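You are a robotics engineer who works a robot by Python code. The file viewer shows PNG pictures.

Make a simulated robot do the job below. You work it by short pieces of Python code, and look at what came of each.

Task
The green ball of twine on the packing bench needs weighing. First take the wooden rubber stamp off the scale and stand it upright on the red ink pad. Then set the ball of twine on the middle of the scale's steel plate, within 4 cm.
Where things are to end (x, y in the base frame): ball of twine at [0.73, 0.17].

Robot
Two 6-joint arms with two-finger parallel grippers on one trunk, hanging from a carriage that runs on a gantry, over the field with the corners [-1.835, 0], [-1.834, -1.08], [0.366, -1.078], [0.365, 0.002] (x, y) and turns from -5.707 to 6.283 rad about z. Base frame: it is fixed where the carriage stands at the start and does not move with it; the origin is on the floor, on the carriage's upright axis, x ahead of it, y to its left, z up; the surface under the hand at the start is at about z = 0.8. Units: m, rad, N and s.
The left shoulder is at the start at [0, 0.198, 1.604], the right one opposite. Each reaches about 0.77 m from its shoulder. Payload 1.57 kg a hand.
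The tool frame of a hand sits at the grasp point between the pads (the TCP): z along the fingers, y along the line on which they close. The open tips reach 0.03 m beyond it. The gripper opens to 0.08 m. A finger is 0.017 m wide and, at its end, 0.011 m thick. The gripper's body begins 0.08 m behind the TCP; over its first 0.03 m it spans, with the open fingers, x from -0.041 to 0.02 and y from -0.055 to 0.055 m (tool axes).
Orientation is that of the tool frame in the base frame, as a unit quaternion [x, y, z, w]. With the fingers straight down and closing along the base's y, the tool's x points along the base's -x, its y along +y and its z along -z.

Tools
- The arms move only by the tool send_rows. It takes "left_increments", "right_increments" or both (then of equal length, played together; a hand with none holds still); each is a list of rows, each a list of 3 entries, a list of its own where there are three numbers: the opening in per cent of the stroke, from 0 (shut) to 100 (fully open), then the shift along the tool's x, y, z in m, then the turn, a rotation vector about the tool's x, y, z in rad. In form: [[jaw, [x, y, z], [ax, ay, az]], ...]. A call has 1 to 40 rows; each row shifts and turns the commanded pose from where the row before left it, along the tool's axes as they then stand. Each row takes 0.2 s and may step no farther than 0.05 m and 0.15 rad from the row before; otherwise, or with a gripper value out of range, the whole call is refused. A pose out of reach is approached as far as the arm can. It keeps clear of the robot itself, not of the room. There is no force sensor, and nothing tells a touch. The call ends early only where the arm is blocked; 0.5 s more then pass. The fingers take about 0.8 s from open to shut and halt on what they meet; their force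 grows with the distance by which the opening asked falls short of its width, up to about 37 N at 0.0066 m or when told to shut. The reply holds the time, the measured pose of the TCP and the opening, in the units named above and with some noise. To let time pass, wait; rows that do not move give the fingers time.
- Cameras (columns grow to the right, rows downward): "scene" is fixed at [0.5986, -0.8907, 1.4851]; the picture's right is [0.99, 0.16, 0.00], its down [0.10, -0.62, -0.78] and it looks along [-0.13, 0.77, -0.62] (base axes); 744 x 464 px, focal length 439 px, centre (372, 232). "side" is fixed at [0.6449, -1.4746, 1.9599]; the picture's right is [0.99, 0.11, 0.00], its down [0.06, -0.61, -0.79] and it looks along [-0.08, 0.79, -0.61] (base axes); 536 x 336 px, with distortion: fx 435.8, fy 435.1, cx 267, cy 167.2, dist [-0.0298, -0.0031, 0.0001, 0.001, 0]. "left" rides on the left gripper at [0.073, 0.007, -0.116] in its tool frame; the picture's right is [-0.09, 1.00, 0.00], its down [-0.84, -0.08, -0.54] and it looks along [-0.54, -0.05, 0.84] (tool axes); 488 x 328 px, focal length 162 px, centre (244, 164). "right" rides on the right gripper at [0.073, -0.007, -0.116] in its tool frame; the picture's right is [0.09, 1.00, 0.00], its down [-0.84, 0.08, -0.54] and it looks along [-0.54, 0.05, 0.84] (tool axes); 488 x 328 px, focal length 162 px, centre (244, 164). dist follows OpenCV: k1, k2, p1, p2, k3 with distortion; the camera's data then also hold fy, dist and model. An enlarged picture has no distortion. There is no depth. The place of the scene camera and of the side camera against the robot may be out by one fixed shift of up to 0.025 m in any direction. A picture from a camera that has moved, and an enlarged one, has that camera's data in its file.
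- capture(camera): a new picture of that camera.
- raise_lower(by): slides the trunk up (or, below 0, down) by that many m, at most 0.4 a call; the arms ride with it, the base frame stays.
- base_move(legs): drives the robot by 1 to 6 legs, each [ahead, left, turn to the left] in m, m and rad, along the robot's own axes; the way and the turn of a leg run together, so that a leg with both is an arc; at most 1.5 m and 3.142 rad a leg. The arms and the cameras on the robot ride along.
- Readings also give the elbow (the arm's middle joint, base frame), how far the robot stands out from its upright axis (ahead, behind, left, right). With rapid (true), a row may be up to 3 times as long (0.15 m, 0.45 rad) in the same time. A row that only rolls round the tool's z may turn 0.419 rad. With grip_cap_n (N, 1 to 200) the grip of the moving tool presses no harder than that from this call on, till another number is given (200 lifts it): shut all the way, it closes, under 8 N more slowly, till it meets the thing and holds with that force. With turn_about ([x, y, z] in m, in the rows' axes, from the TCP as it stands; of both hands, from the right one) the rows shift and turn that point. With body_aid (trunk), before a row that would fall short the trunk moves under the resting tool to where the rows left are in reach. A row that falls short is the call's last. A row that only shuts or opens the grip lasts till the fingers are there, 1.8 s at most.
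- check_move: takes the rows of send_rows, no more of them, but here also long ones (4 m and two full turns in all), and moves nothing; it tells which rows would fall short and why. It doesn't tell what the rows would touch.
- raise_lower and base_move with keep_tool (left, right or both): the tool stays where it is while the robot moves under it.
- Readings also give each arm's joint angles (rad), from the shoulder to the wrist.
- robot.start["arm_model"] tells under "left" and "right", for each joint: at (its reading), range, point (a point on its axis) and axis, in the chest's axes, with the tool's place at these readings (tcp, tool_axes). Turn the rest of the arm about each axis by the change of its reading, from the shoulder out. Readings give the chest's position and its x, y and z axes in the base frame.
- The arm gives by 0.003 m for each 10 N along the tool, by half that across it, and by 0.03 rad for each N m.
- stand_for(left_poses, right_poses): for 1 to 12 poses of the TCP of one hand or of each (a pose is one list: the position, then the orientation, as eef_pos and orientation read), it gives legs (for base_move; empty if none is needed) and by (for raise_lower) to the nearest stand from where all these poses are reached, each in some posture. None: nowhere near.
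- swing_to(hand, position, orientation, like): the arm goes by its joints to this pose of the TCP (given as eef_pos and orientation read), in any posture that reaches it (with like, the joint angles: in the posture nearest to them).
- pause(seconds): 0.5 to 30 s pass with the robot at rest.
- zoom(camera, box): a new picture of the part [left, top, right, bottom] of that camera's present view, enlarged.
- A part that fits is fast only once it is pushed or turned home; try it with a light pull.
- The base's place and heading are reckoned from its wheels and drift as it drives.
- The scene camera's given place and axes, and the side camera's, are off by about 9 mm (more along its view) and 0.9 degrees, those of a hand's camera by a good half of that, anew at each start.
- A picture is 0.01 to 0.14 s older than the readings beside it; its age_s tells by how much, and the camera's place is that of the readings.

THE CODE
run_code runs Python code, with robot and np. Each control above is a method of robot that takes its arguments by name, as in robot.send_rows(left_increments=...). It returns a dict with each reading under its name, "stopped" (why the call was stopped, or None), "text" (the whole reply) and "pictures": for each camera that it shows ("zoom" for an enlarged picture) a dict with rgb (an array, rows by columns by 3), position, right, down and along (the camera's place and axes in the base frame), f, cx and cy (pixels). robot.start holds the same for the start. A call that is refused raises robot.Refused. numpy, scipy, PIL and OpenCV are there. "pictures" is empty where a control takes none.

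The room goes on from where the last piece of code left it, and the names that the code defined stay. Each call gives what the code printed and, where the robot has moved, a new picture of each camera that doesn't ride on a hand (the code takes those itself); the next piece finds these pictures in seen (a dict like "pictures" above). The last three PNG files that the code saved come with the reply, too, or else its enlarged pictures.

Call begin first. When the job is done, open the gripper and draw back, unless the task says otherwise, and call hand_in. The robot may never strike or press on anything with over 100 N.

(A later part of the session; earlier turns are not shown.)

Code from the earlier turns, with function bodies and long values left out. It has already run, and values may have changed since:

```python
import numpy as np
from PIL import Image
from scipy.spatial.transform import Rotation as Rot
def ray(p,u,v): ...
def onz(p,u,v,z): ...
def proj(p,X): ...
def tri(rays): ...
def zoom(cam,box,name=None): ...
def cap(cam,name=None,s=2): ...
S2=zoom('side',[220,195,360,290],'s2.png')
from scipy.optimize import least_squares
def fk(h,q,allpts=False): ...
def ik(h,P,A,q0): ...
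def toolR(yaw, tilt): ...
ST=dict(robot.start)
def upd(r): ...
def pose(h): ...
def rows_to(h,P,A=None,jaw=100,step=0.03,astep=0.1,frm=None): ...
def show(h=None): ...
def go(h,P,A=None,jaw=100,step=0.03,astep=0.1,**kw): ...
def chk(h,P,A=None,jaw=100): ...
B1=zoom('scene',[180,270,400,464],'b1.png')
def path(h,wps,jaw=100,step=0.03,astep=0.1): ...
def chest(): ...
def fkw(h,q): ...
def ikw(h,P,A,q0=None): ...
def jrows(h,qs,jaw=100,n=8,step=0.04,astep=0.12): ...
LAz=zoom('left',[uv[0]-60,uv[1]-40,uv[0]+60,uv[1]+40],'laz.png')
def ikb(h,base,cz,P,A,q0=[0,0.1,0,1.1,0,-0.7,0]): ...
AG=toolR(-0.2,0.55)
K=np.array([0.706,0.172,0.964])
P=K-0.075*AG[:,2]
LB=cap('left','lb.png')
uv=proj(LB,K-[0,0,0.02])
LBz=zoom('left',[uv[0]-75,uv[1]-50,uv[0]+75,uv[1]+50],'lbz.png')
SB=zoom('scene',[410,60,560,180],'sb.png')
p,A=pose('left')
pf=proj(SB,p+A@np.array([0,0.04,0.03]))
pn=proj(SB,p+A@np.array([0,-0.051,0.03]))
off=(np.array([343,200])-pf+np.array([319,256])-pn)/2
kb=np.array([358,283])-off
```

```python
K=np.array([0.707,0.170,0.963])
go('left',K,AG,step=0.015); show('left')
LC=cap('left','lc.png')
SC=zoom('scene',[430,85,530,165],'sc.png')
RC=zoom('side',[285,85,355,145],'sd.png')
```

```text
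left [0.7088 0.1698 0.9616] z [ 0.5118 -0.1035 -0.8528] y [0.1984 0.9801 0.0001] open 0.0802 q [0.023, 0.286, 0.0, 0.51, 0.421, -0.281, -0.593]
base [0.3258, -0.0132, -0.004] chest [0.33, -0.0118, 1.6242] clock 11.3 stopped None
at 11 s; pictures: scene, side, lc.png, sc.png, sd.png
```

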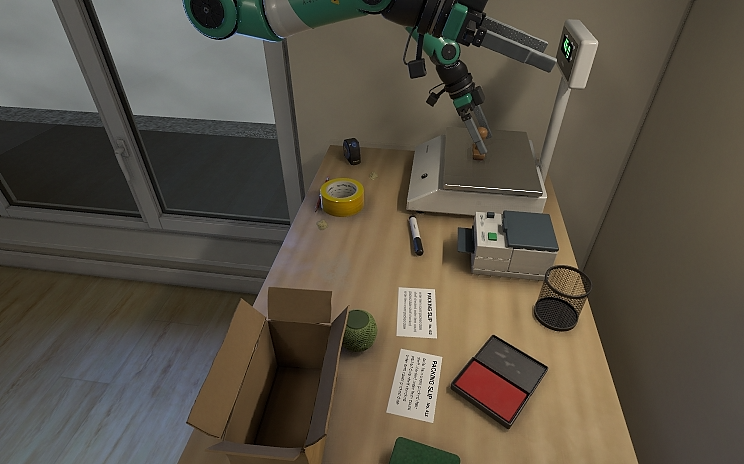

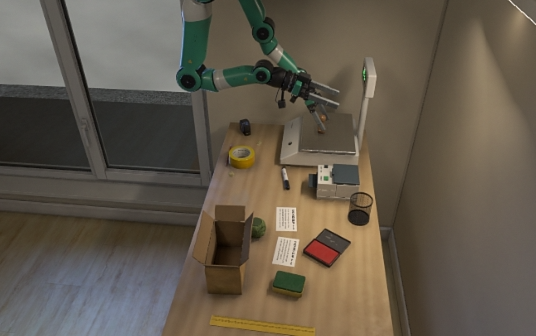

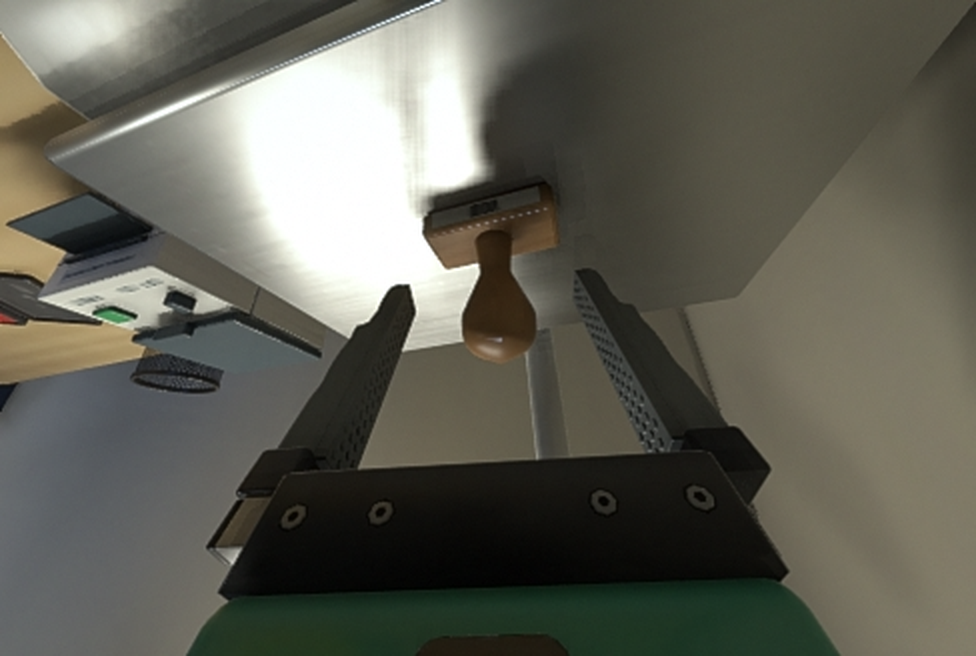

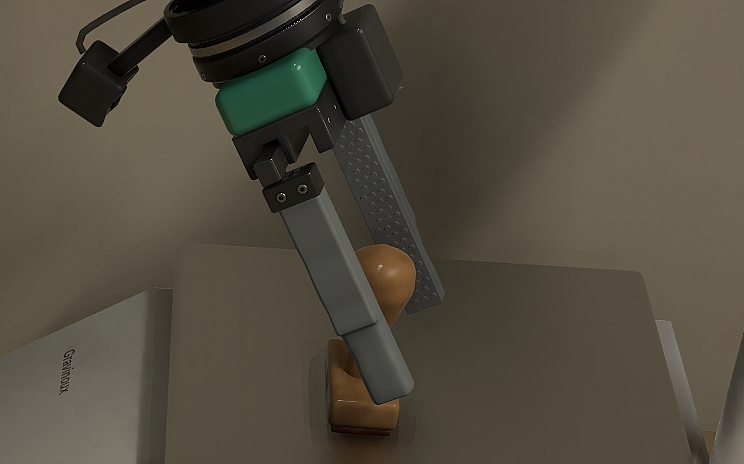

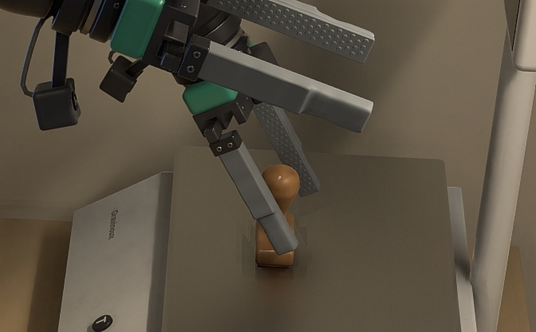

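```python
p,A=pose('left')
go('left',p+np.array([0.0015,0,0.001]),A)
upd(robot.send_rows(left_increments=[[60,[0,0,0],[0,0,0]]]))
upd(robot.send_rows(left_increments=[[0,[0,0,0],[0,0,0]]],grip_cap_n=20)); show('left')
upd(robot.pause(seconds=0.5))
G0=pose('left'); show('left')
LD=cap('left','ld.png')
SD=zoom('scene',[430,85,530,165],'sc.png')
D0=zoom('scene',[545,15,610,95],'d0.png')
```

```text
left [0.7099 0.1704 0.9631] z [ 0.5118 -0.1035 -0.8528] y [0.1984 0.9801 0.0001] open 0.0304 q [0.021, 0.286, 0.0, 0.517, 0.403, -0.286, -0.574]
base [0.3258, -0.0132, -0.004] chest [0.33, -0.0119, 1.6242] clock 14.2 stopped None
left [0.7099 0.1704 0.9631] z [ 0.5118 -0.1035 -0.8528] y [0.1984 0.9801 0.0001] open 0.0303 q [0.021, 0.286, 0.0, 0.517, 0.403, -0.286, -0.574]
base [0.3258, -0.0132, -0.004] chest [0.33, -0.0119, 1.6242] clock 14.7 stopped None
at 15 s; pictures: scene, side, ld.png, sc.png, d0.png
```

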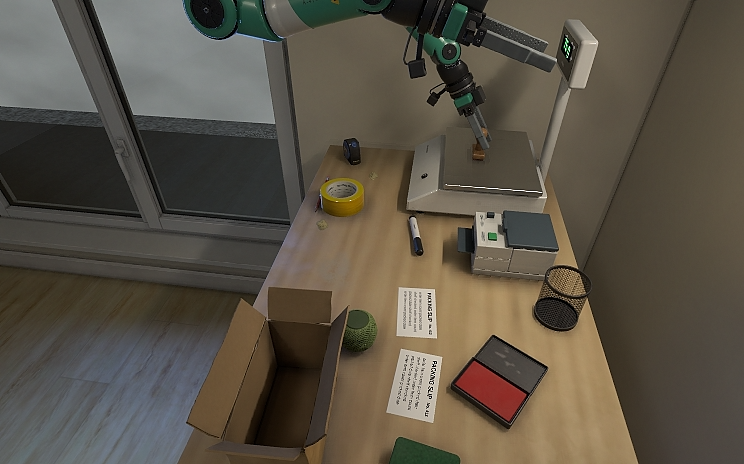

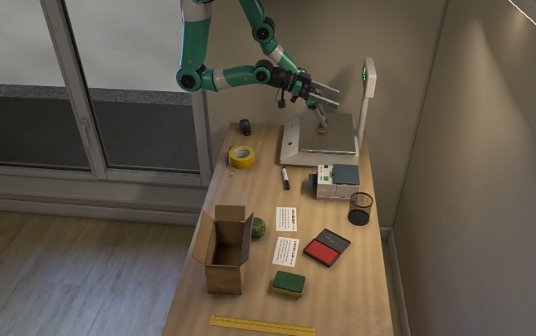

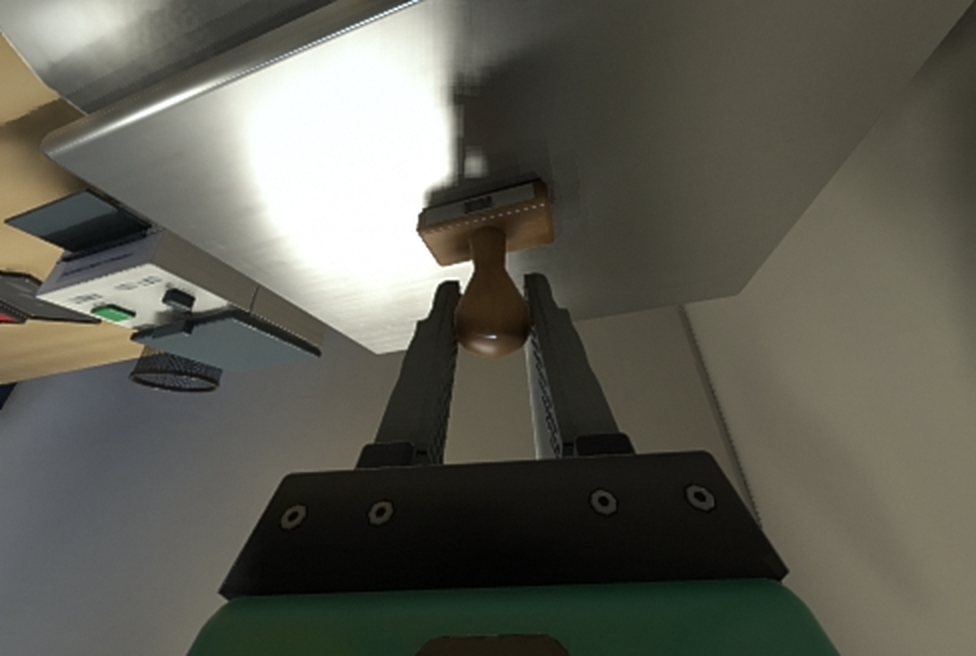

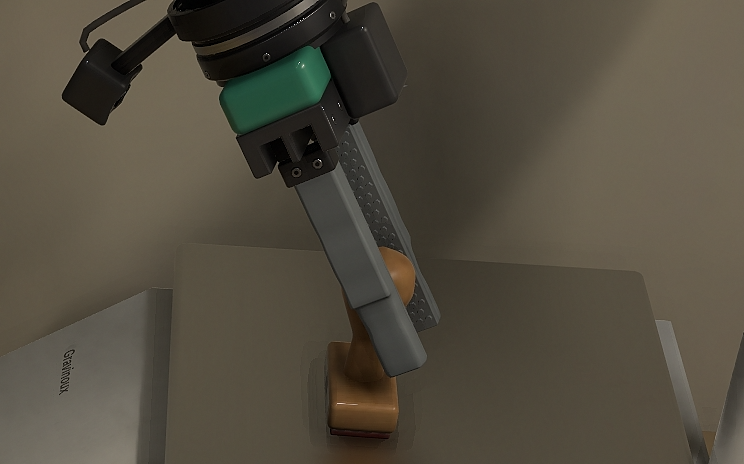

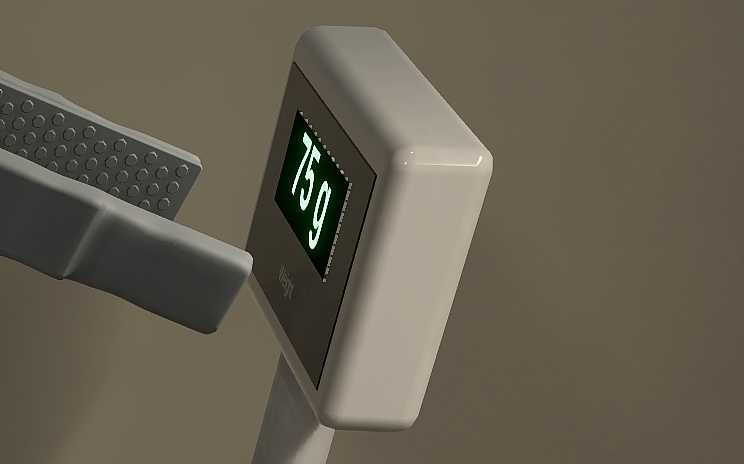

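```python
p,A=pose('left')
P=p+np.array([-0.01,0,0.075]); print(ikw('left',P,A))
go('left',P,A,jaw=0,step=0.012); show('left')
LE=cap('left','le.png')
SE=zoom('scene',[420,60,600,190],'sc.png')
```

```text
(array([ 0.0277,  0.0048,  0.    ,  1.3118,  0.1643, -0.785 , -0.3082]), 1.675918510520241e-11)
left [0.6976 0.1712 1.0394] z [ 0.5122 -0.1011 -0.8529] y [0.196  0.9806 0.0015] open 0.0303 q [0.026, -0.002, 0.0, 1.326, 0.161, -0.794, -0.304]
base [0.3258, -0.0132, -0.004] chest [0.33, -0.0119, 1.6242] clock 16.6 stopped None
at 17 s; pictures: scene, side, le.png, sc.png
```

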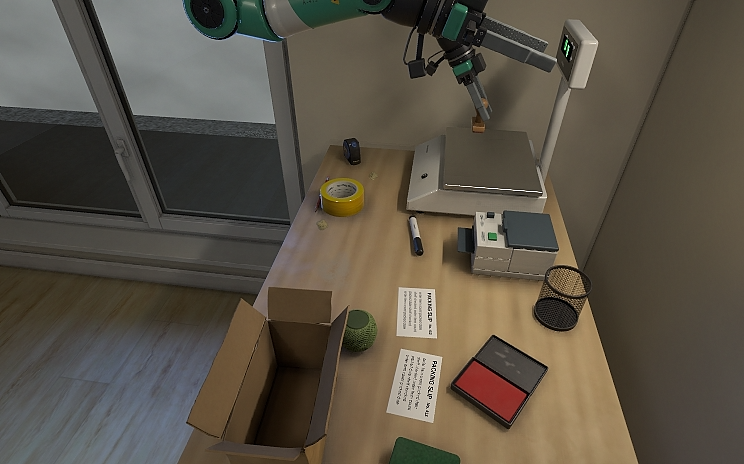

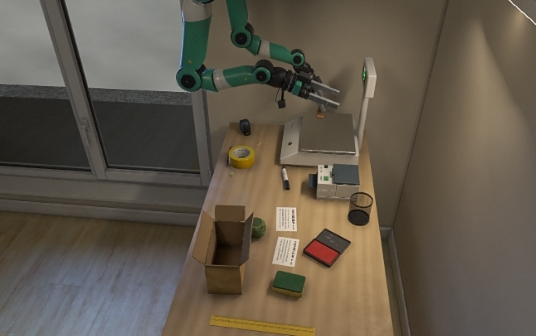

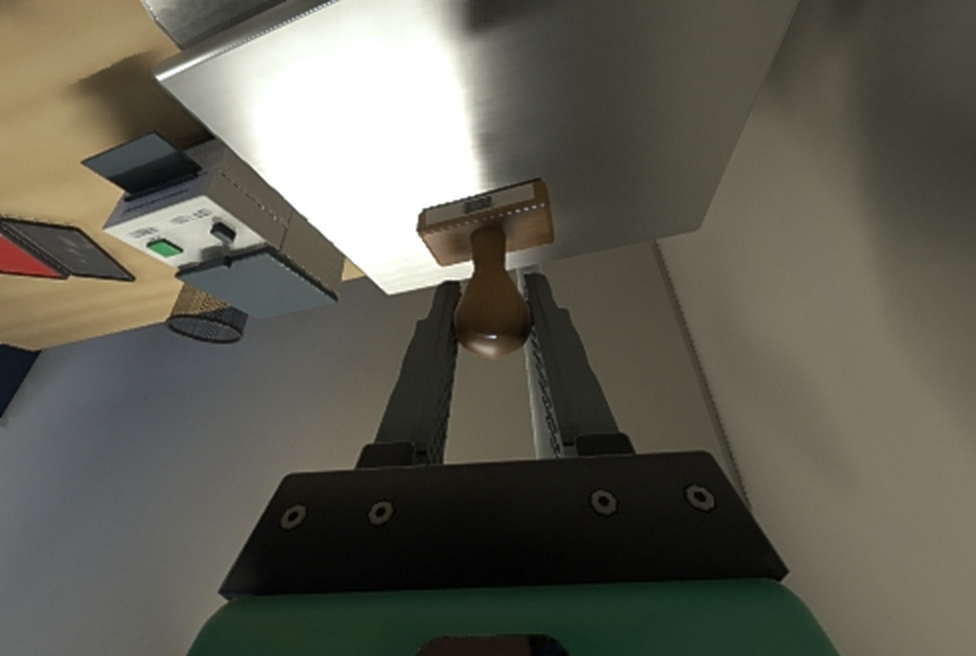

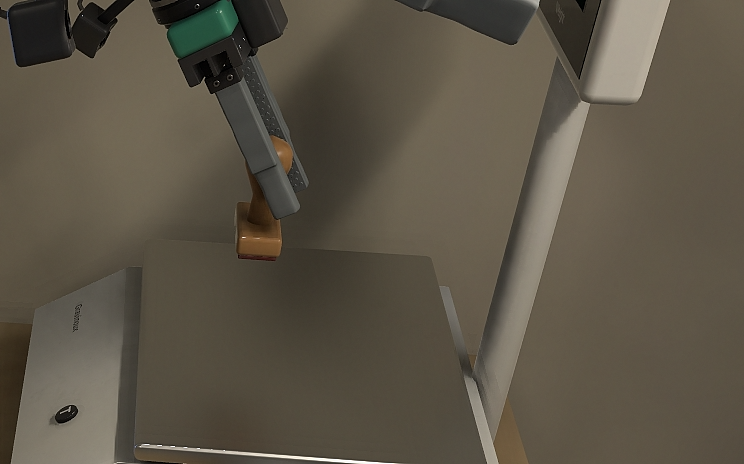

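```python
upd(robot.base_move(legs=[[0,-0.55,0]])); show()
LF=cap('left','lf.png'); RF=cap('right','rf.png')
```

```text
left [ 0.6941 -0.3856  1.0387] z [ 0.5091 -0.111  -0.8535] y [ 0.2128  0.9771 -0.0001] open 0.0 q [0.028, 0.0, 0.0, 1.321, 0.164, -0.791, -0.307]
right [ 0.696  -0.7878  1.2888] z [ 0.9479 -0.0672 -0.3113] y [ 0.0556  0.9974 -0.0461] open 0.08 q [0.049, -0.349, 0.0, 2.19, -0.002, -0.588, -0.047]
base [0.325, -0.5635, -0.019] chest [0.3235, -0.562, 1.624] clock 19.8 stopped None
at 20 s; pictures: scene, side, lf.png, rf.png
```

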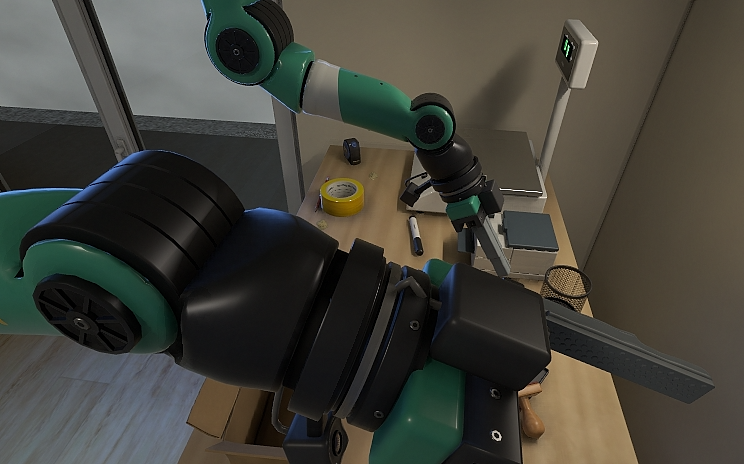

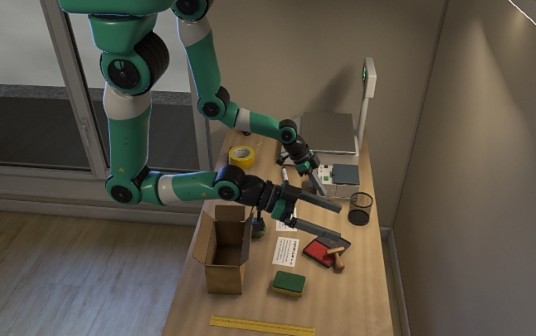

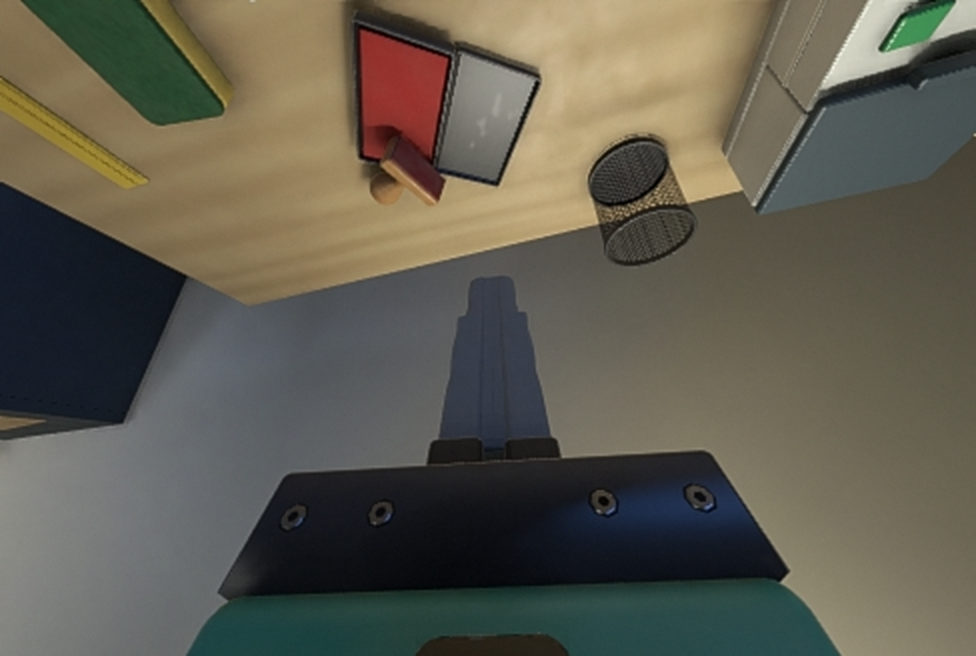

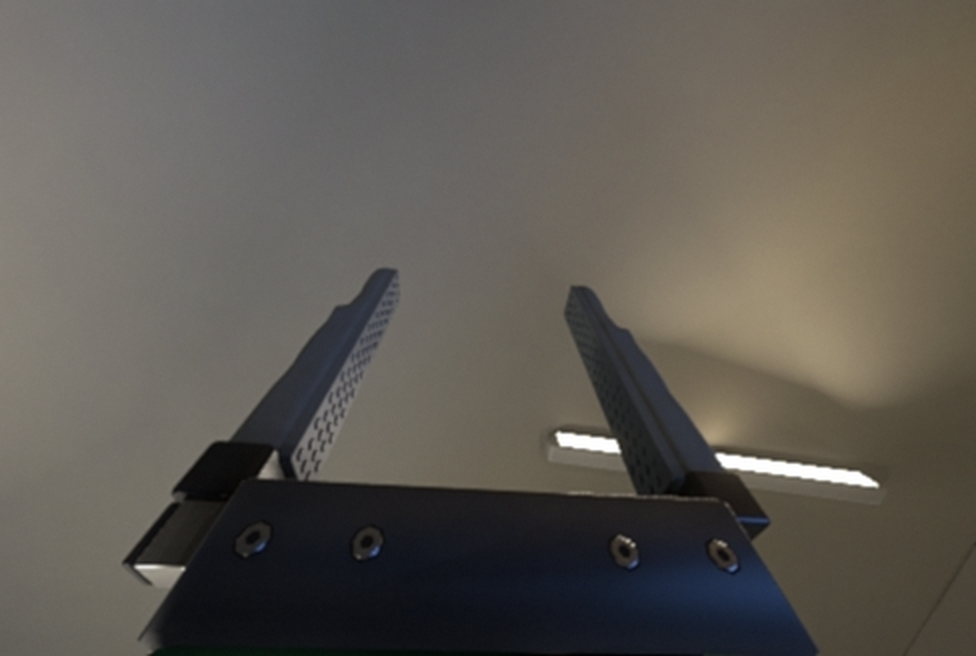

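```python
LFz=zoom('left',[160,0,290,115],'lfz.png')
S3=zoom('side',[290,215,380,285],'s3.png')
Z3=zoom('scene',[480,360,580,450],'z3.png')
for n,uv in [('rim corner',(313,195)),('c',(404,253)),('lid',(478,165)),('lid2',(390,116))]:
    X=onz(S2,*uv,0.812); print(n,X,proj(S3,X))
```

```text
rim corner [ 0.6615 -0.4505  0.812 ] [116.7125 170.029 ]
c [ 0.7511 -0.5142  0.812 ] [239.9557 248.5809]
lid [ 0.8267 -0.3928  0.812 ] [340.1825 129.3831]
lid2 [ 0.7377 -0.3328  0.812 ] [221.0027  63.021 ]
at 20 s; pictures: lfz.png, s3.png, z3.png
```

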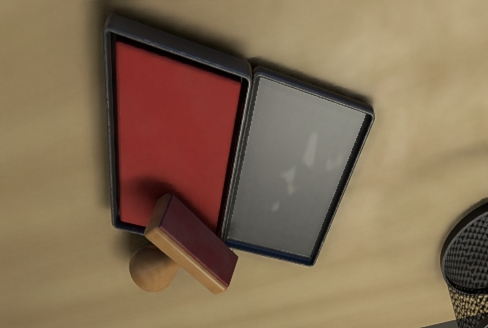

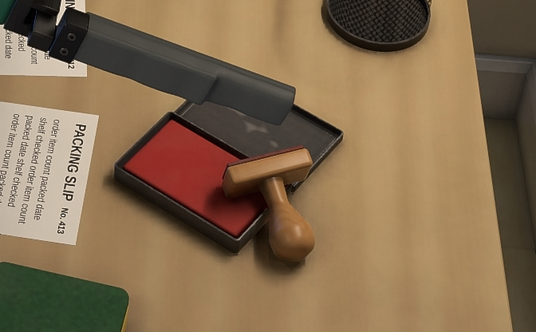

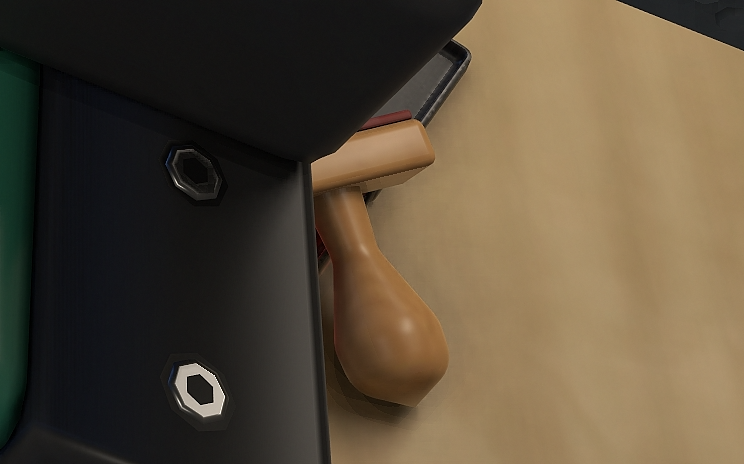

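```python
print('knob',tri([ray(LFz,152,269),ray(S3,291,238)]),tri([ray(LFz,152,269),ray(Z3,393,352)]))
print('rubber top -b',tri([ray(LFz,160,224),ray(S3,246,159)]))
print('rubber top +b',tri([ray(LFz,226,285),ray(S3,297,147)]),tri([ray(LFz,226,285),ray(Z3,411,111)]))
print('block top -b',tri([ray(LFz,146,234),ray(S3,236,184)]))
print('block top +b',tri([ray(LFz,216,293),ray(S3,311,164)]),tri([ray(LFz,216,293),ray(Z3,434,161)]))
print('pad corner',tri([ray(LFz,107,17),ray(S3,115,165)]),tri([ray(LFz,111,226),ray(S3,237,240)]),tri([ray(LFz,314,264),ray(S3,342,134)]))
sc=robot.start['pictures']['scene']
print('table edge',onz(sc,636,464,0.8),onz(sc,570,230,0.8),onz(LF,250/2,304/2,0.8),onz(LF,740/2,192/2,0.8))
print('sponge',[onz(S2,u,v,0.835) for u,v in [(227,262),(322,284),(316,325),(207,315)]])
sd=robot.start['pictures']['side']
print('floor/wall',onz(sd,398,260,0.0),onz(sd,404,330,0.0))
```

```text
knob (array([ 0.7825, -0.5092,  0.8182]), [0.004475237550797334, 0.004475237550797507]) (array([ 0.7874, -0.5111,  0.8149]), [0.006578786623216448, 0.00657878662321641])
rubber top -b (array([ 0.7425, -0.4695,  0.8474]), [0.011290321712457725, 0.011290321712458086])
rubber top +b (array([ 0.7862, -0.452 ,  0.8501]), [0.0034444300282767907, 0.003444430028276807]) (array([ 0.7915, -0.4515,  0.8501]), [0.007776716477916932, 0.007776716477916867])
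block top -b (array([ 0.7417, -0.4846,  0.8422]), [0.004743487250276296, 0.004743487250276059])
block top +b (array([ 0.7955, -0.4634,  0.8452]), [0.00436952862665578, 0.004369528626655854]) (array([ 0.799 , -0.4636,  0.8444]), [0.006694405552251253, 0.00669440555225101])
pad corner (array([ 0.6554, -0.4514,  0.8164]), [0.004862487849546627, 0.004862487849546536]) (array([ 0.744 , -0.5151,  0.8186]), [0.004836999921826632, 0.004836999921826549]) (array([ 0.8253, -0.3972,  0.8079]), [0.003962109460201724, 0.003962109460201619])
table edge [ 0.9427 -0.5314  0.8   ] [0.9509 0.0458 0.8   ] [ 0.9232 -0.8703  0.8   ] [ 0.9318 -0.1299  0.8   ]
sponge [array([ 0.5848, -0.5615,  0.835 ]), array([ 0.6737, -0.5776,  0.835 ]), array([ 0.67  , -0.6236,  0.835 ]), array([ 0.5719, -0.6231,  0.835 ])]
floor/wall [1.2216 0.2643 0.    ] [ 1.1924 -0.1882  0.    ]
at 20 s; pictures: none, as the robot has not moved
```

```python
def wrap(a): return (a+np.pi)%(2*np.pi)-np.pi
seeds=[[0,0.2,0,1.1,0,-0.7,0],[0,0.2,0,1.1,1.5,0.8,0],[0,0.2,0,1.1,-1.5,0.8,0],[0,0.2,0,1.1,2.4,0.8,2],[0,0.2,0,1.1,-2.4,0.8,-2],[0,0.2,0,1.1,2.4,0.8,-2],[0,0.2,0,1.1,-2.4,0.8,2],[0,0.2,0,1.1,0,-0.5,2.6],[0,0.2,0,1.1,0,-0.5,-2.6]]
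def ikall(h,base,cz,P,A):
    out=[]
    for s in seeds:
        q,e=ikb(h,base,cz,P,A,s)
        if e<0.001 and not any(np.abs(q-o).max()<0.05 for o in out): out.append(q)
    return out
Rz=lambda a:Rot.from_euler('z',a).as_matrix()
d2r=np.pi/180
Apick=toolR(111*d2r,50*d2r); Ppick=np.array([0.772,-0.478,0.845])
Aplace=toolR(57*d2r,58*d2r)@Rz(np.pi); Pplace=np.array([0.71,-0.46,0.83])-0.02*Aplace[:,2]
for base in [(0.36,-0.8,1.05),(0.36,-0.9,1.3),(0.36,-0.95,1.57),(0.36,-0.7,1.05)]:
    for cz in (1.30,1.36):
        print(base,cz); print('  pick',ikall('right',base,cz,Ppick,Apick)); print('  place',ikall('right',base,cz,Pplace,Aplace))
```

```text
(0.36, -0.8, 1.05) 1.3
  pick [array([ 0.34,  0.47,  0.  ,  1.01, -2.28,  1.25,  1.73])]
  place [array([-0.28,  0.02,  0.  ,  1.54, -0.5 , -0.63, -2.54]), array([-0.29,  0.02,  0.  ,  1.54,  2.64,  0.63,  0.6 ])]
(0.36, -0.8, 1.05) 1.36
  pick []
  place [array([-0.28,  0.08,  0.  ,  1.19, -0.81, -0.4 , -2.19]), array([-0.29,  0.08,  0.  ,  1.19,  2.34,  0.4 ,  0.95])]
(0.36, -0.9, 1.3) 1.3
  pick [array([ 0.46,  0.6 ,  0.  ,  0.78, -2.26,  1.08,  1.73])]
  place [array([-0.13,  0.19,  0.  ,  1.31, -0.64, -0.64, -2.36]), array([-0.13,  0.19,  0.  ,  1.31,  2.5 ,  0.64,  0.79])]
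(0.36, -0.9, 1.3) 1.36
  pick []
  place [array([-0.13,  0.28,  0.  ,  0.91, -1.05, -0.43, -1.89]), array([-0.13,  0.28,  0.  ,  0.91,  2.09,  0.43,  1.25])]
(0.36, -0.95, 1.57) 1.3
  pick [array([ 0.72,  0.56,  0.  ,  0.85, -2.28,  1.1 ,  1.76])]
  place [array([ 0.12,  0.17,  0.  ,  1.34, -0.66, -0.66, -2.33]), array([0.12, 0.17, 0.  , 1.33, 2.48, 0.66, 0.81])]
(0.36, -0.95, 1.57) 1.36
  pick []
  place [array([ 0.12,  0.26,  0.  ,  0.94, -1.04, -0.45, -1.89]), array([0.12, 0.26, 0.  , 0.94, 2.1 , 0.45, 1.25])]
(0.36, -0.7, 1.05) 1.3
  pick [array([ 0.56,  0.24,  0.  ,  1.37, -2.28,  1.5 ,  1.68])]
  place [array([-0.15, -0.3 ,  0.  ,  1.84, -0.33, -0.56, -2.75]), array([-0.15, -0.3 ,  0.  ,  1.84,  2.81,  0.56,  0.4 ])]
(0.36, -0.7, 1.05) 1.36
  pick [array([ 0.56,  0.3 ,  0.  ,  1.02, -2.24,  1.32,  1.45])]
  place [array([-0.15, -0.24,  0.  ,  1.53, -0.56, -0.33, -2.49]), array([-0.15, -0.24,  0.  ,  1.53,  2.58,  0.33,  0.65])]
at 20 s; pictures: none, as the robot has not moved
```

```python
print('rflap near',onz(B1,458,392,0.985),'nflap',onz(B1,383,456,0.985),onz(B1,168,431,0.985),'lflap',onz(B1,123,365,0.98),onz(B1,256,67,0.98))
rows,wps=jrows('left',[[0.25,-0.30,0,2.25,0,-0.5,0]],n=8)
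for p,A in wps: print(p,A[:,2])
print(robot.check_move(left_increments=rows)['text'])
upd(robot.send_rows(left_increments=rows)); show()
```

```text
rflap near [ 0.5054 -0.6504  0.985 ] nflap [ 0.4785 -0.6853  0.985 ] [ 0.3752 -0.6906  0.985 ] lflap [ 0.336  -0.6616  0.98  ] [ 0.3232 -0.4601  0.98  ]
[ 0.7107 -0.3707  1.069 ] [ 0.6055 -0.0756 -0.7922]
[ 0.7237 -0.3553  1.1026] [ 0.6931 -0.0359 -0.72  ]
[ 0.7328 -0.3398  1.1392] [ 0.7702  0.0067 -0.6378]
[ 0.7376 -0.3244  1.1785] [ 0.8357  0.0514 -0.5468]
[ 0.7381 -0.3095  1.22  ] [ 0.8887  0.097  -0.4482]
[ 0.7342 -0.2956  1.2633] [ 0.9283  0.1424 -0.3433]
[ 0.7257 -0.283   1.3081] [ 0.9543  0.1863 -0.2336]
[ 0.7127 -0.272   1.3537] [ 0.9662  0.2276 -0.1206]
every row is in reach
left [ 0.7144 -0.2718  1.354 ] z [ 0.9663  0.2262 -0.1226] y [-0.2282  0.9736 -0.0029] open 0.0798 q [0.255, -0.298, 0.0, 2.248, 0.014, -0.503, -0.01]
right [ 0.696  -0.7882  1.2889] z [ 0.9479 -0.0672 -0.3113] y [ 0.0556  0.9974 -0.0461] open 0.08 q [0.049, -0.349, 0.0, 2.19, -0.002, -0.588, -0.047]
base [0.325, -0.5638, -0.019] chest [0.3235, -0.5623, 1.624] clock 23.7 stopped None
at 24 s; pictures: scene, side
```

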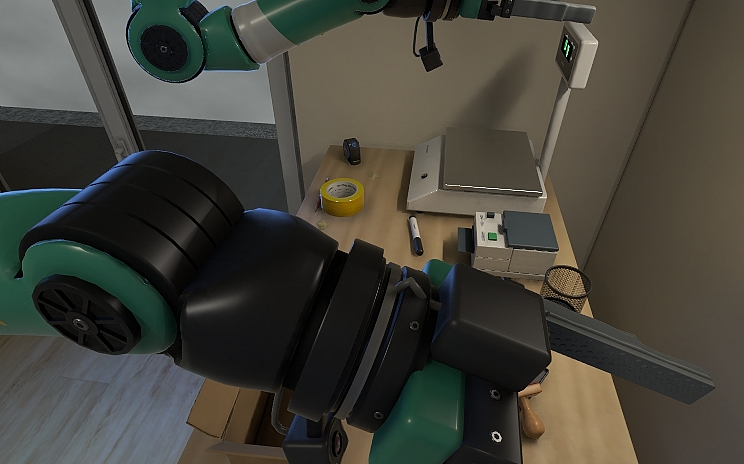

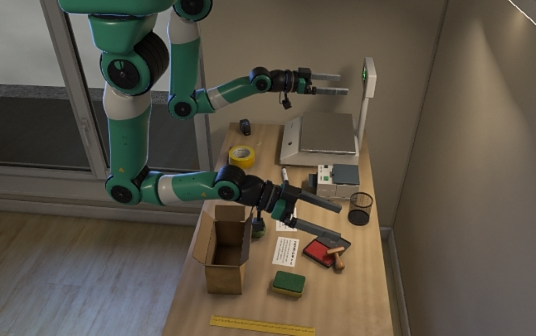

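```python
def drive_to(x,y):
    bx,by,th=ST['robot x, y, heading']; d=Rz(th).T@np.array([x-bx,y-by,0])
    r=upd(robot.base_move(legs=[[float(d[0]),float(d[1]),0]]))
    if r['stopped']: print(r['text'])
    return r
r=upd(robot.base_move(legs=[[0,0,1.32]])); show()
drive_to(0.355,-0.80); show()
print(ST['stands out'])
```

```text
left [ 0.1459 -0.1096  1.3534] z [ 0.037   0.992  -0.1208] y [-0.9993  0.0369 -0.0032] open 0.0798 q [0.257, -0.298, 0.0, 2.244, 0.021, -0.497, -0.017]
right [ 0.639  -0.2635  1.2877] z [ 0.3138  0.8963 -0.3134] y [-0.9478  0.3154 -0.047 ] open 0.08 q [0.049, -0.349, 0.0, 2.19, -0.005, -0.588, -0.044]
base [0.3275, -0.5617, 1.288] chest [0.3234, -0.5623, 1.624] clock 27.1 stopped None
left [ 0.1732 -0.351   1.3536] z [ 0.037   0.992  -0.1208] y [-0.9993  0.0369 -0.0032] open 0.0798 q [0.257, -0.298, 0.0, 2.244, 0.017, -0.497, -0.014]
right [ 0.6668 -0.5044  1.2882] z [ 0.3126  0.897  -0.3126] y [-0.9482  0.3145 -0.0457] open 0.08 q [0.049, -0.349, 0.0, 2.19, -0.002, -0.588, -0.047]
base [0.3531, -0.8047, 1.287] chest [0.3518, -0.8041, 1.6248] clock 29.1 stopped None
[0.427, 0.129, 0.356, 0.273]
at 29 s; pictures: scene, side
```

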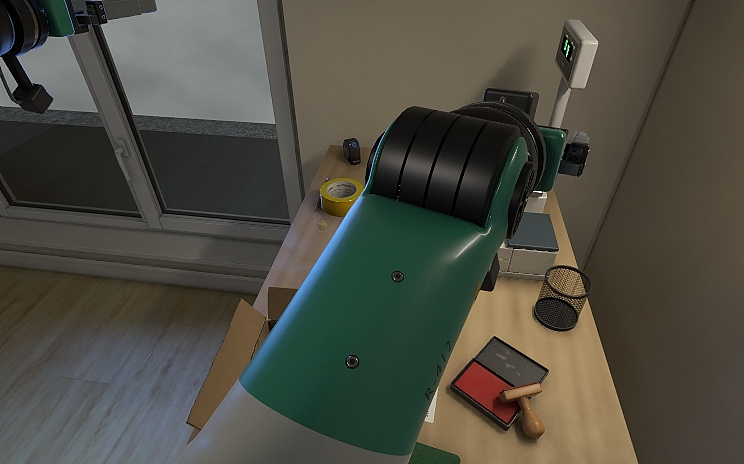

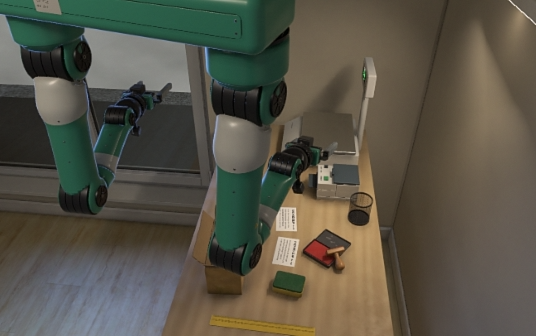

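```python
Z4=zoom('scene',[440,330,600,445],'z4.png')
S4=zoom('side',[296,222,372,276],'s4.png')
b=ST['robot x, y, heading']
for cz in (1.28,1.31,1.33):
    print(cz,ikall('right',b,cz,Ppick,Apick),ikall('right',b,cz,Ppick-0.07*Apick[:,2],Apick))
```

```text
1.28 [array([ 0.63,  0.32,  0.  ,  1.33, -2.3 ,  1.41,  1.82])] [array([ 0.78,  0.29,  0.  ,  1.57, -2.28,  1.65,  1.88])]
1.31 [array([ 0.63,  0.34,  0.  ,  1.18, -2.28,  1.32,  1.72])] [array([ 0.78,  0.28,  0.  ,  1.46, -2.28,  1.57,  1.79])]
1.33 [array([ 0.63,  0.36,  0.  ,  1.07, -2.26,  1.25,  1.64])] [array([ 0.78,  0.28,  0.  ,  1.38, -2.28,  1.52,  1.73])]
at 29 s; pictures: z4.png, s4.png
```

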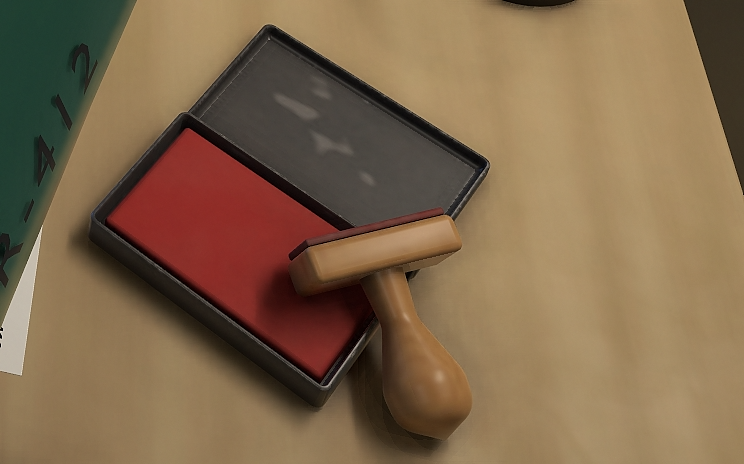

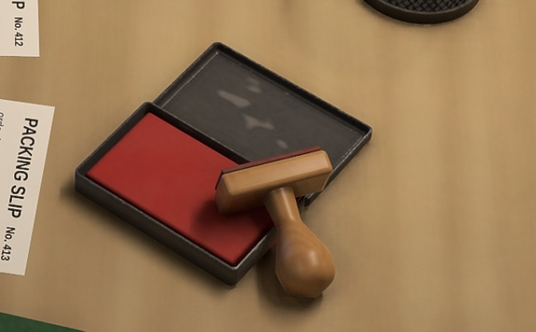

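```python
dzc=ST['chest position'][2]-1.31
Ppre=Ppick-0.07*Apick[:,2]
r=upd(robot.swing_to(hand='right',position=(Ppre+[0,0,dzc]).tolist(),orientation=Rot.from_matrix(Apick).as_quat().tolist(),like=[0.78,0.28,0,1.46,-2.28,1.57,1.79]))
show('right'); print(ST['right_elbow'])
RG=cap('right','rg.png')
```

```text
right [ 0.7917 -0.5289  1.2046] z [-0.2749  0.7145 -0.6433] y [-0.9333 -0.359  -0.    ] open 0.08 q [0.78, 0.286, 0.0, 1.456, -2.281, 1.578, 1.787]
base [0.3532, -0.8052, 1.287] chest [0.3519, -0.8046, 1.6248] clock 32.3 stopped None
[0.6453, -0.8029, 1.3434]
at 32 s; pictures: scene, side, rg.png
```

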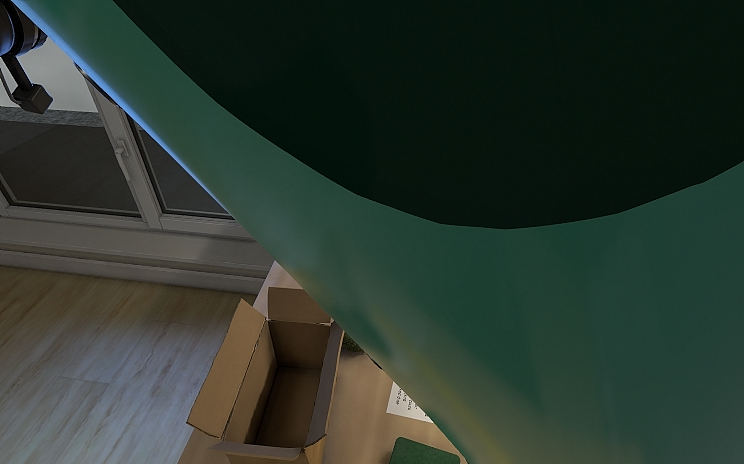

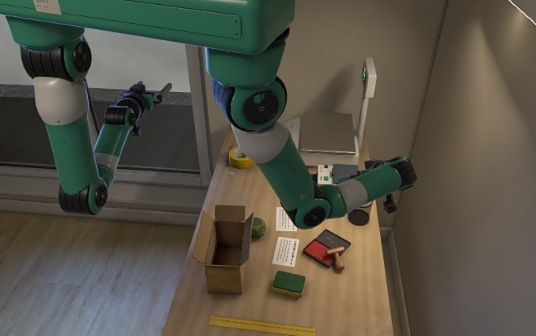

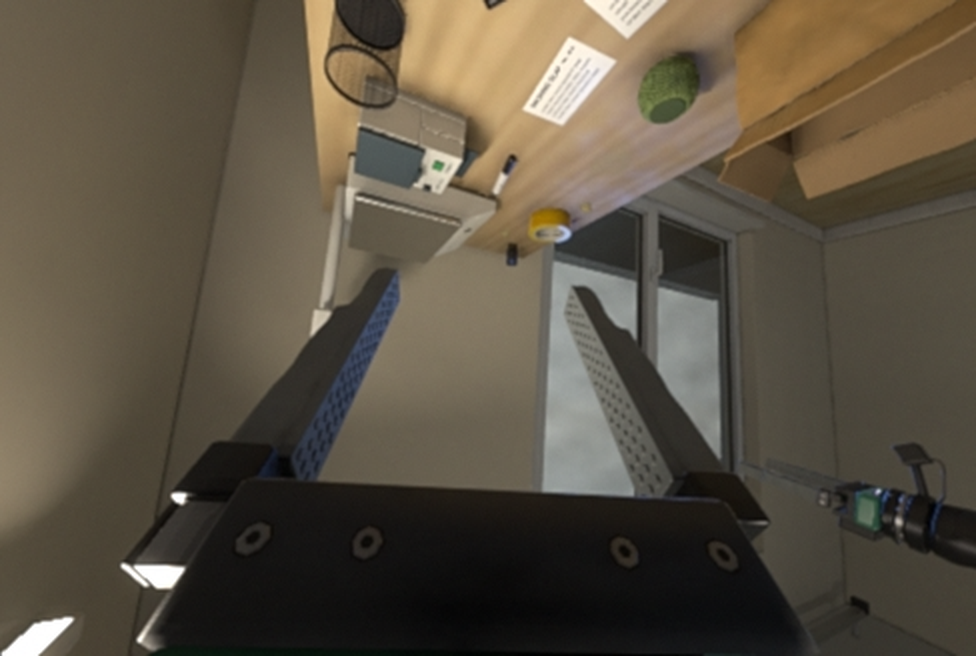

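```python
BC=np.array([0.766,-0.464,0.832])
def zat(cam,X,hw,name=None):
    p=robot.capture(camera=cam)['pictures'][cam]; uv=proj(p,X); H,W=p['rgb'].shape[:2]
    hh=hw*H/W
    u=float(np.clip(uv[0],hw,W-hw)); v=float(np.clip(uv[1],hh,H-hh))
    return zoom(cam,[u-hw,v-hh,u+hw,v+hh],name)
upd(robot.raise_lower(by=-0.21)); show('right')
RH=zat('right',BC,75,'rh.png')
upd(robot.raise_lower(by=-0.07)); show('right')
RI=zat('right',BC,75,'ri.png')
RIf=cap('right','rif.png')
```

```text
right [ 0.7914 -0.5288  0.9951] z [-0.2758  0.7163 -0.641 ] y [-0.9329 -0.3602 -0.0012] open 0.08 q [0.78, 0.284, 0.0, 1.457, -2.279, 1.578, 1.789]
base [0.3532, -0.8052, 1.287] chest [0.3517, -0.8044, 1.4141] clock 35.3 stopped None
right [ 0.7911 -0.5295  0.9247] z [-0.2771  0.7168 -0.6399] y [-0.9327 -0.3607 -0.0002] open 0.08 q [0.78, 0.284, 0.0, 1.456, -2.279, 1.576, 1.787]
base [0.3532, -0.8052, 1.287] chest [0.3519, -0.8039, 1.3443] clock 36.8 stopped None
at 37 s; pictures: scene, side, rh.png, ri.png, rif.png
```

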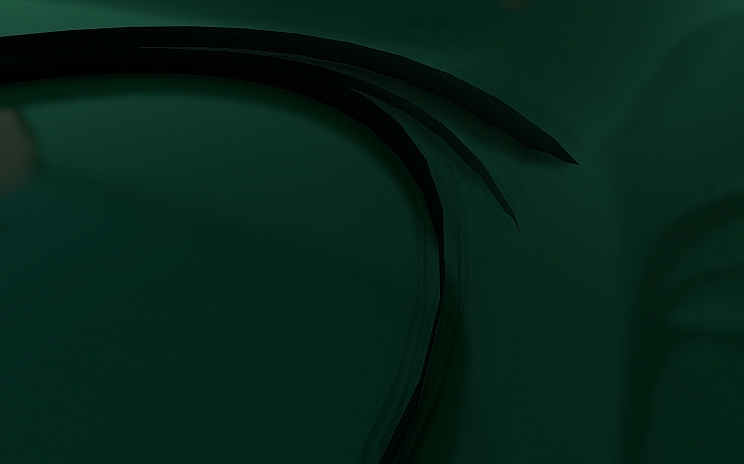

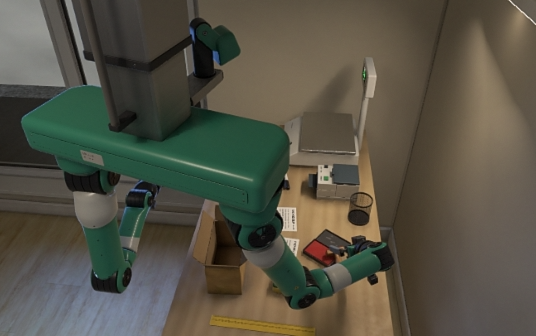

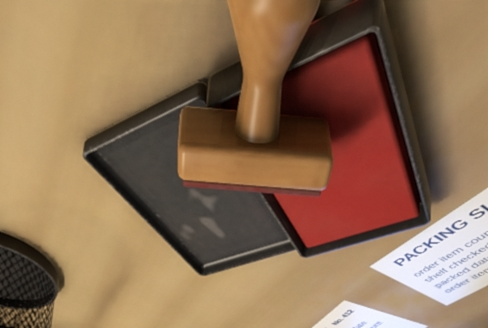

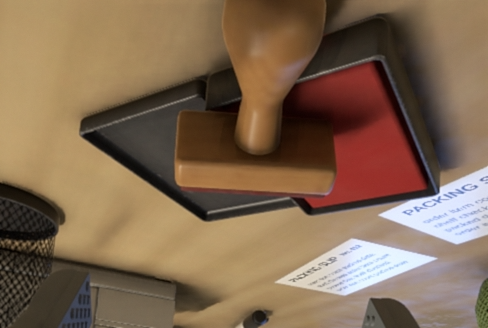

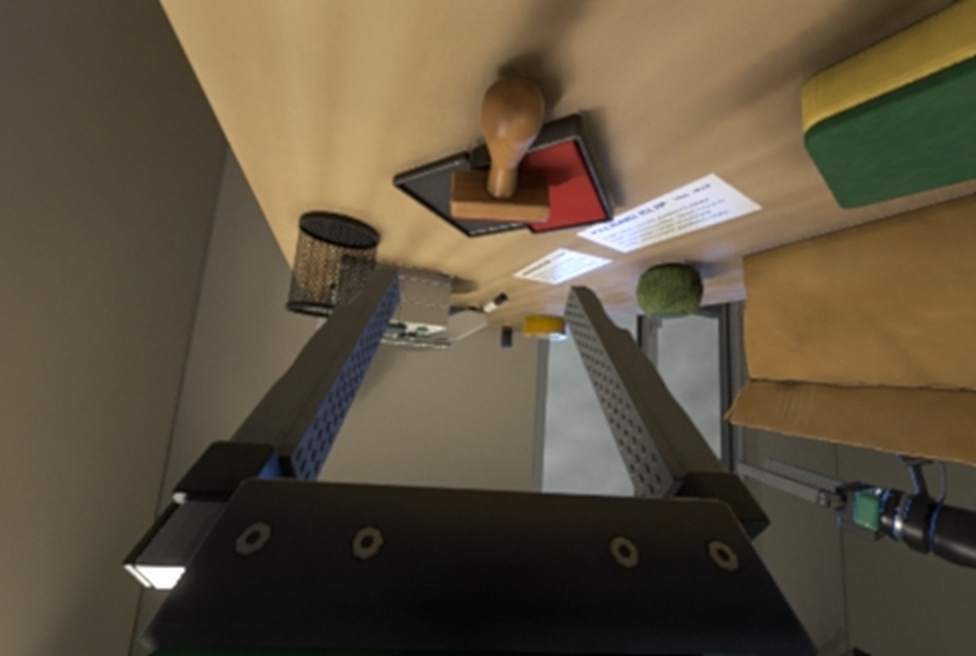

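```python
pairs={'neck':((257,128),(257,139)),'rubL':((184,187),(183,191)),'rubR':((321,195),(324,198)),'blkL':((181,107),(178,111)),'blkR':((329,121),(333,117)),'lid1':((84,153),(80,132)),'lid2':((202,273),(207,220)),'red1':((374,33),(379,60)),'red2':((418,216),(428,187)),'red3':((306,247),(313,208))}
for k,(a,b) in pairs.items(): print(k,tri([ray(RH,*a),ray(RI,*b)]))
RT=zoom('right',[170,115,320,215],'rt.png')
im=Image.fromarray(RT['rgb']).resize((976,656),Image.LANCZOS); im.save('rt.png')
p,A=pose('right')
for s in (-1,1):
    for x in (0.0085,-0.0085):
        print(s,x,2*proj(RT,p+A@np.array([x,s*0.04,0.03])))
S5=zoom('side',[300,220,390,280],'s5.png')
```

```text
neck (array([ 0.7686, -0.4808,  0.8304]), [2.1458553682853903e-05, 2.1458553682489865e-05])
rubL (array([ 0.7891, -0.4561,  0.8467]), [0.00023226999565225838, 0.00023226999565242206])
rubR (array([ 0.7355, -0.4785,  0.8448]), [6.1892513636414064e-06, 6.189251363630856e-06])
blkL (array([ 0.7955, -0.4621,  0.8171]), [7.985371084092528e-05, 7.985371084089439e-05])
blkR (array([ 0.733 , -0.4781,  0.8079]), [0.00011050395471906111, 0.00011050395471918624])
lid1 (array([ 0.8266, -0.4039,  0.8053]), [0.00015564765375285146, 0.00015564765375311777])
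lid2 (array([ 0.7383, -0.3444,  0.807 ]), [0.0005226833272150821, 0.0005226833272149163])
red1 (array([ 0.7427, -0.5192,  0.8131]), [0.00023571369337235286, 0.00023571369337220584])
red2 (array([ 0.6593, -0.4562,  0.8103]), [0.0005970547441867741, 0.0005970547441868669])
red3 (array([ 0.6987, -0.4092,  0.8136]), [0.0005755139250820409, 0.000575513925082164])
-1 0.0085 [228.8572 134.4177]
-1 -0.0085 [233.0369 235.5908]
1 0.0085 [759.2579 179.1228]
1 -0.0085 [734.6832 275.5658]
at 37 s; pictures: rt.png, s5.png
```

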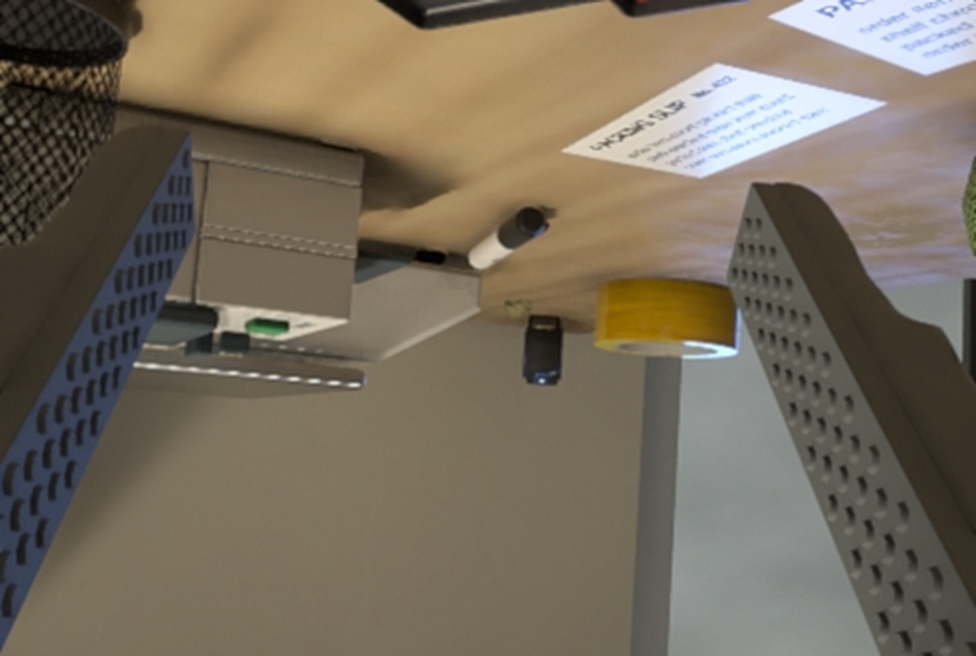

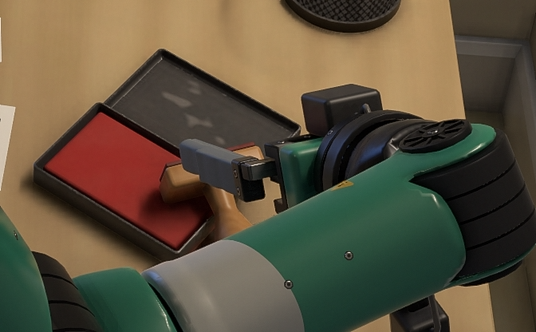

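```python
def corr(pic,x):
    # x: shift (3) and rotation (3) in camera axes right,down,along
    B=np.array([pic['right'],pic['down'],pic['along']]).T
    B2=B@Rot.from_rotvec(x[3:]).as_matrix()
    q=dict(pic); q['position']=np.array(pic['position'])+B@x[:3]; q['right'],q['down'],q['along']=B2.T
    return q
p,A=pose('right')
tips=[((0.0085,-0.04,0.03),(191,132)),((-0.0085,-0.04,0.03),(194,229)),((0.0085,0.04,0.03),(752,183)),((-0.0085,0.04,0.03),(727,278))]
lines=[((0.0085,-0.04),(0,455)),((-0.0085,-0.04),(0,650)),((0.0085,0.04),(976,605)),((-0.0085,0.04),(882,655))]
def res(x,w=1):
    c=corr(RT,x); r=[]
    for X,uv in tips: r+=list((2*proj(c,p+A@np.array(X))-uv)/4)
    for (a,b),uv in lines:
        u0=2*proj(c,p+A@np.array([a,b,0.03]));u1=2*proj(c,p+A@np.array([a,b,-0.02]));d=(u1-u0)/np.linalg.norm(u1-u0)
        e=np.array(uv)-u0; r.append(w*(d[0]*e[1]-d[1]*e[0])/6)
    return np.r_[r,x[:3]/0.005,x[3:]/0.007]
s=least_squares(res,np.zeros(6),x_scale=0.01); XR=s.x; print(XR,s.fun)
for k,(a,b) in pairs.items(): print(k,tri([ray(corr(RH,XR),*a),ray(corr(RI,XR),*b)]))
Image.fromarray(RH['rgb']).resize((976,656),Image.LANCZOS).save('rh.png')
Image.fromarray(RI['rgb']).resize((976,656),Image.LANCZOS).save('ri.png')
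```

```text
[ 0.0022 -0.0007  0.0085  0.0006  0.0063 -0.0015] [ 0.1411 -0.8052  0.8971  1.7446  0.156  -1.3557 -0.0831  0.2745 -0.3139
  0.1292  0.0074 -0.9286  0.4448 -0.1487  1.7095  0.0884  0.8993 -0.2208]
neck (array([ 0.7624, -0.4748,  0.8283]), [5.278136067429435e-05, 5.2781360674189925e-05])
rubL (array([ 0.7826, -0.4499,  0.8446]), [0.00026836320672832503, 0.0002683632067283799])
rubR (array([ 0.7293, -0.4727,  0.8427]), [1.9643779857007847e-05, 1.9643779857043002e-05])
blkL (array([ 0.7891, -0.4559,  0.8151]), [4.281957181446718e-05, 4.2819571814524514e-05])
blkR (array([ 0.7268, -0.4723,  0.8059]), [0.00013589451968633025, 0.00013589451968645894])
lid1 (array([ 0.8198, -0.3975,  0.8032]), [0.00011341407806289752, 0.00011341407806329892])
lid2 (array([ 0.7312, -0.3386,  0.8048]), [0.0005571156275511561, 0.0005571156275512551])
red1 (array([ 0.7367, -0.5134,  0.8111]), [0.00025729842329820865, 0.00025729842329811926])
red2 (array([ 0.653 , -0.4509,  0.8081]), [0.0006141822596527739, 0.0006141822596529121])
red3 (array([ 0.692 , -0.4036,  0.8114]), [0.0006019935428226125, 0.0006019935428226287])
at 37 s; pictures: rh.png, ri.png
```

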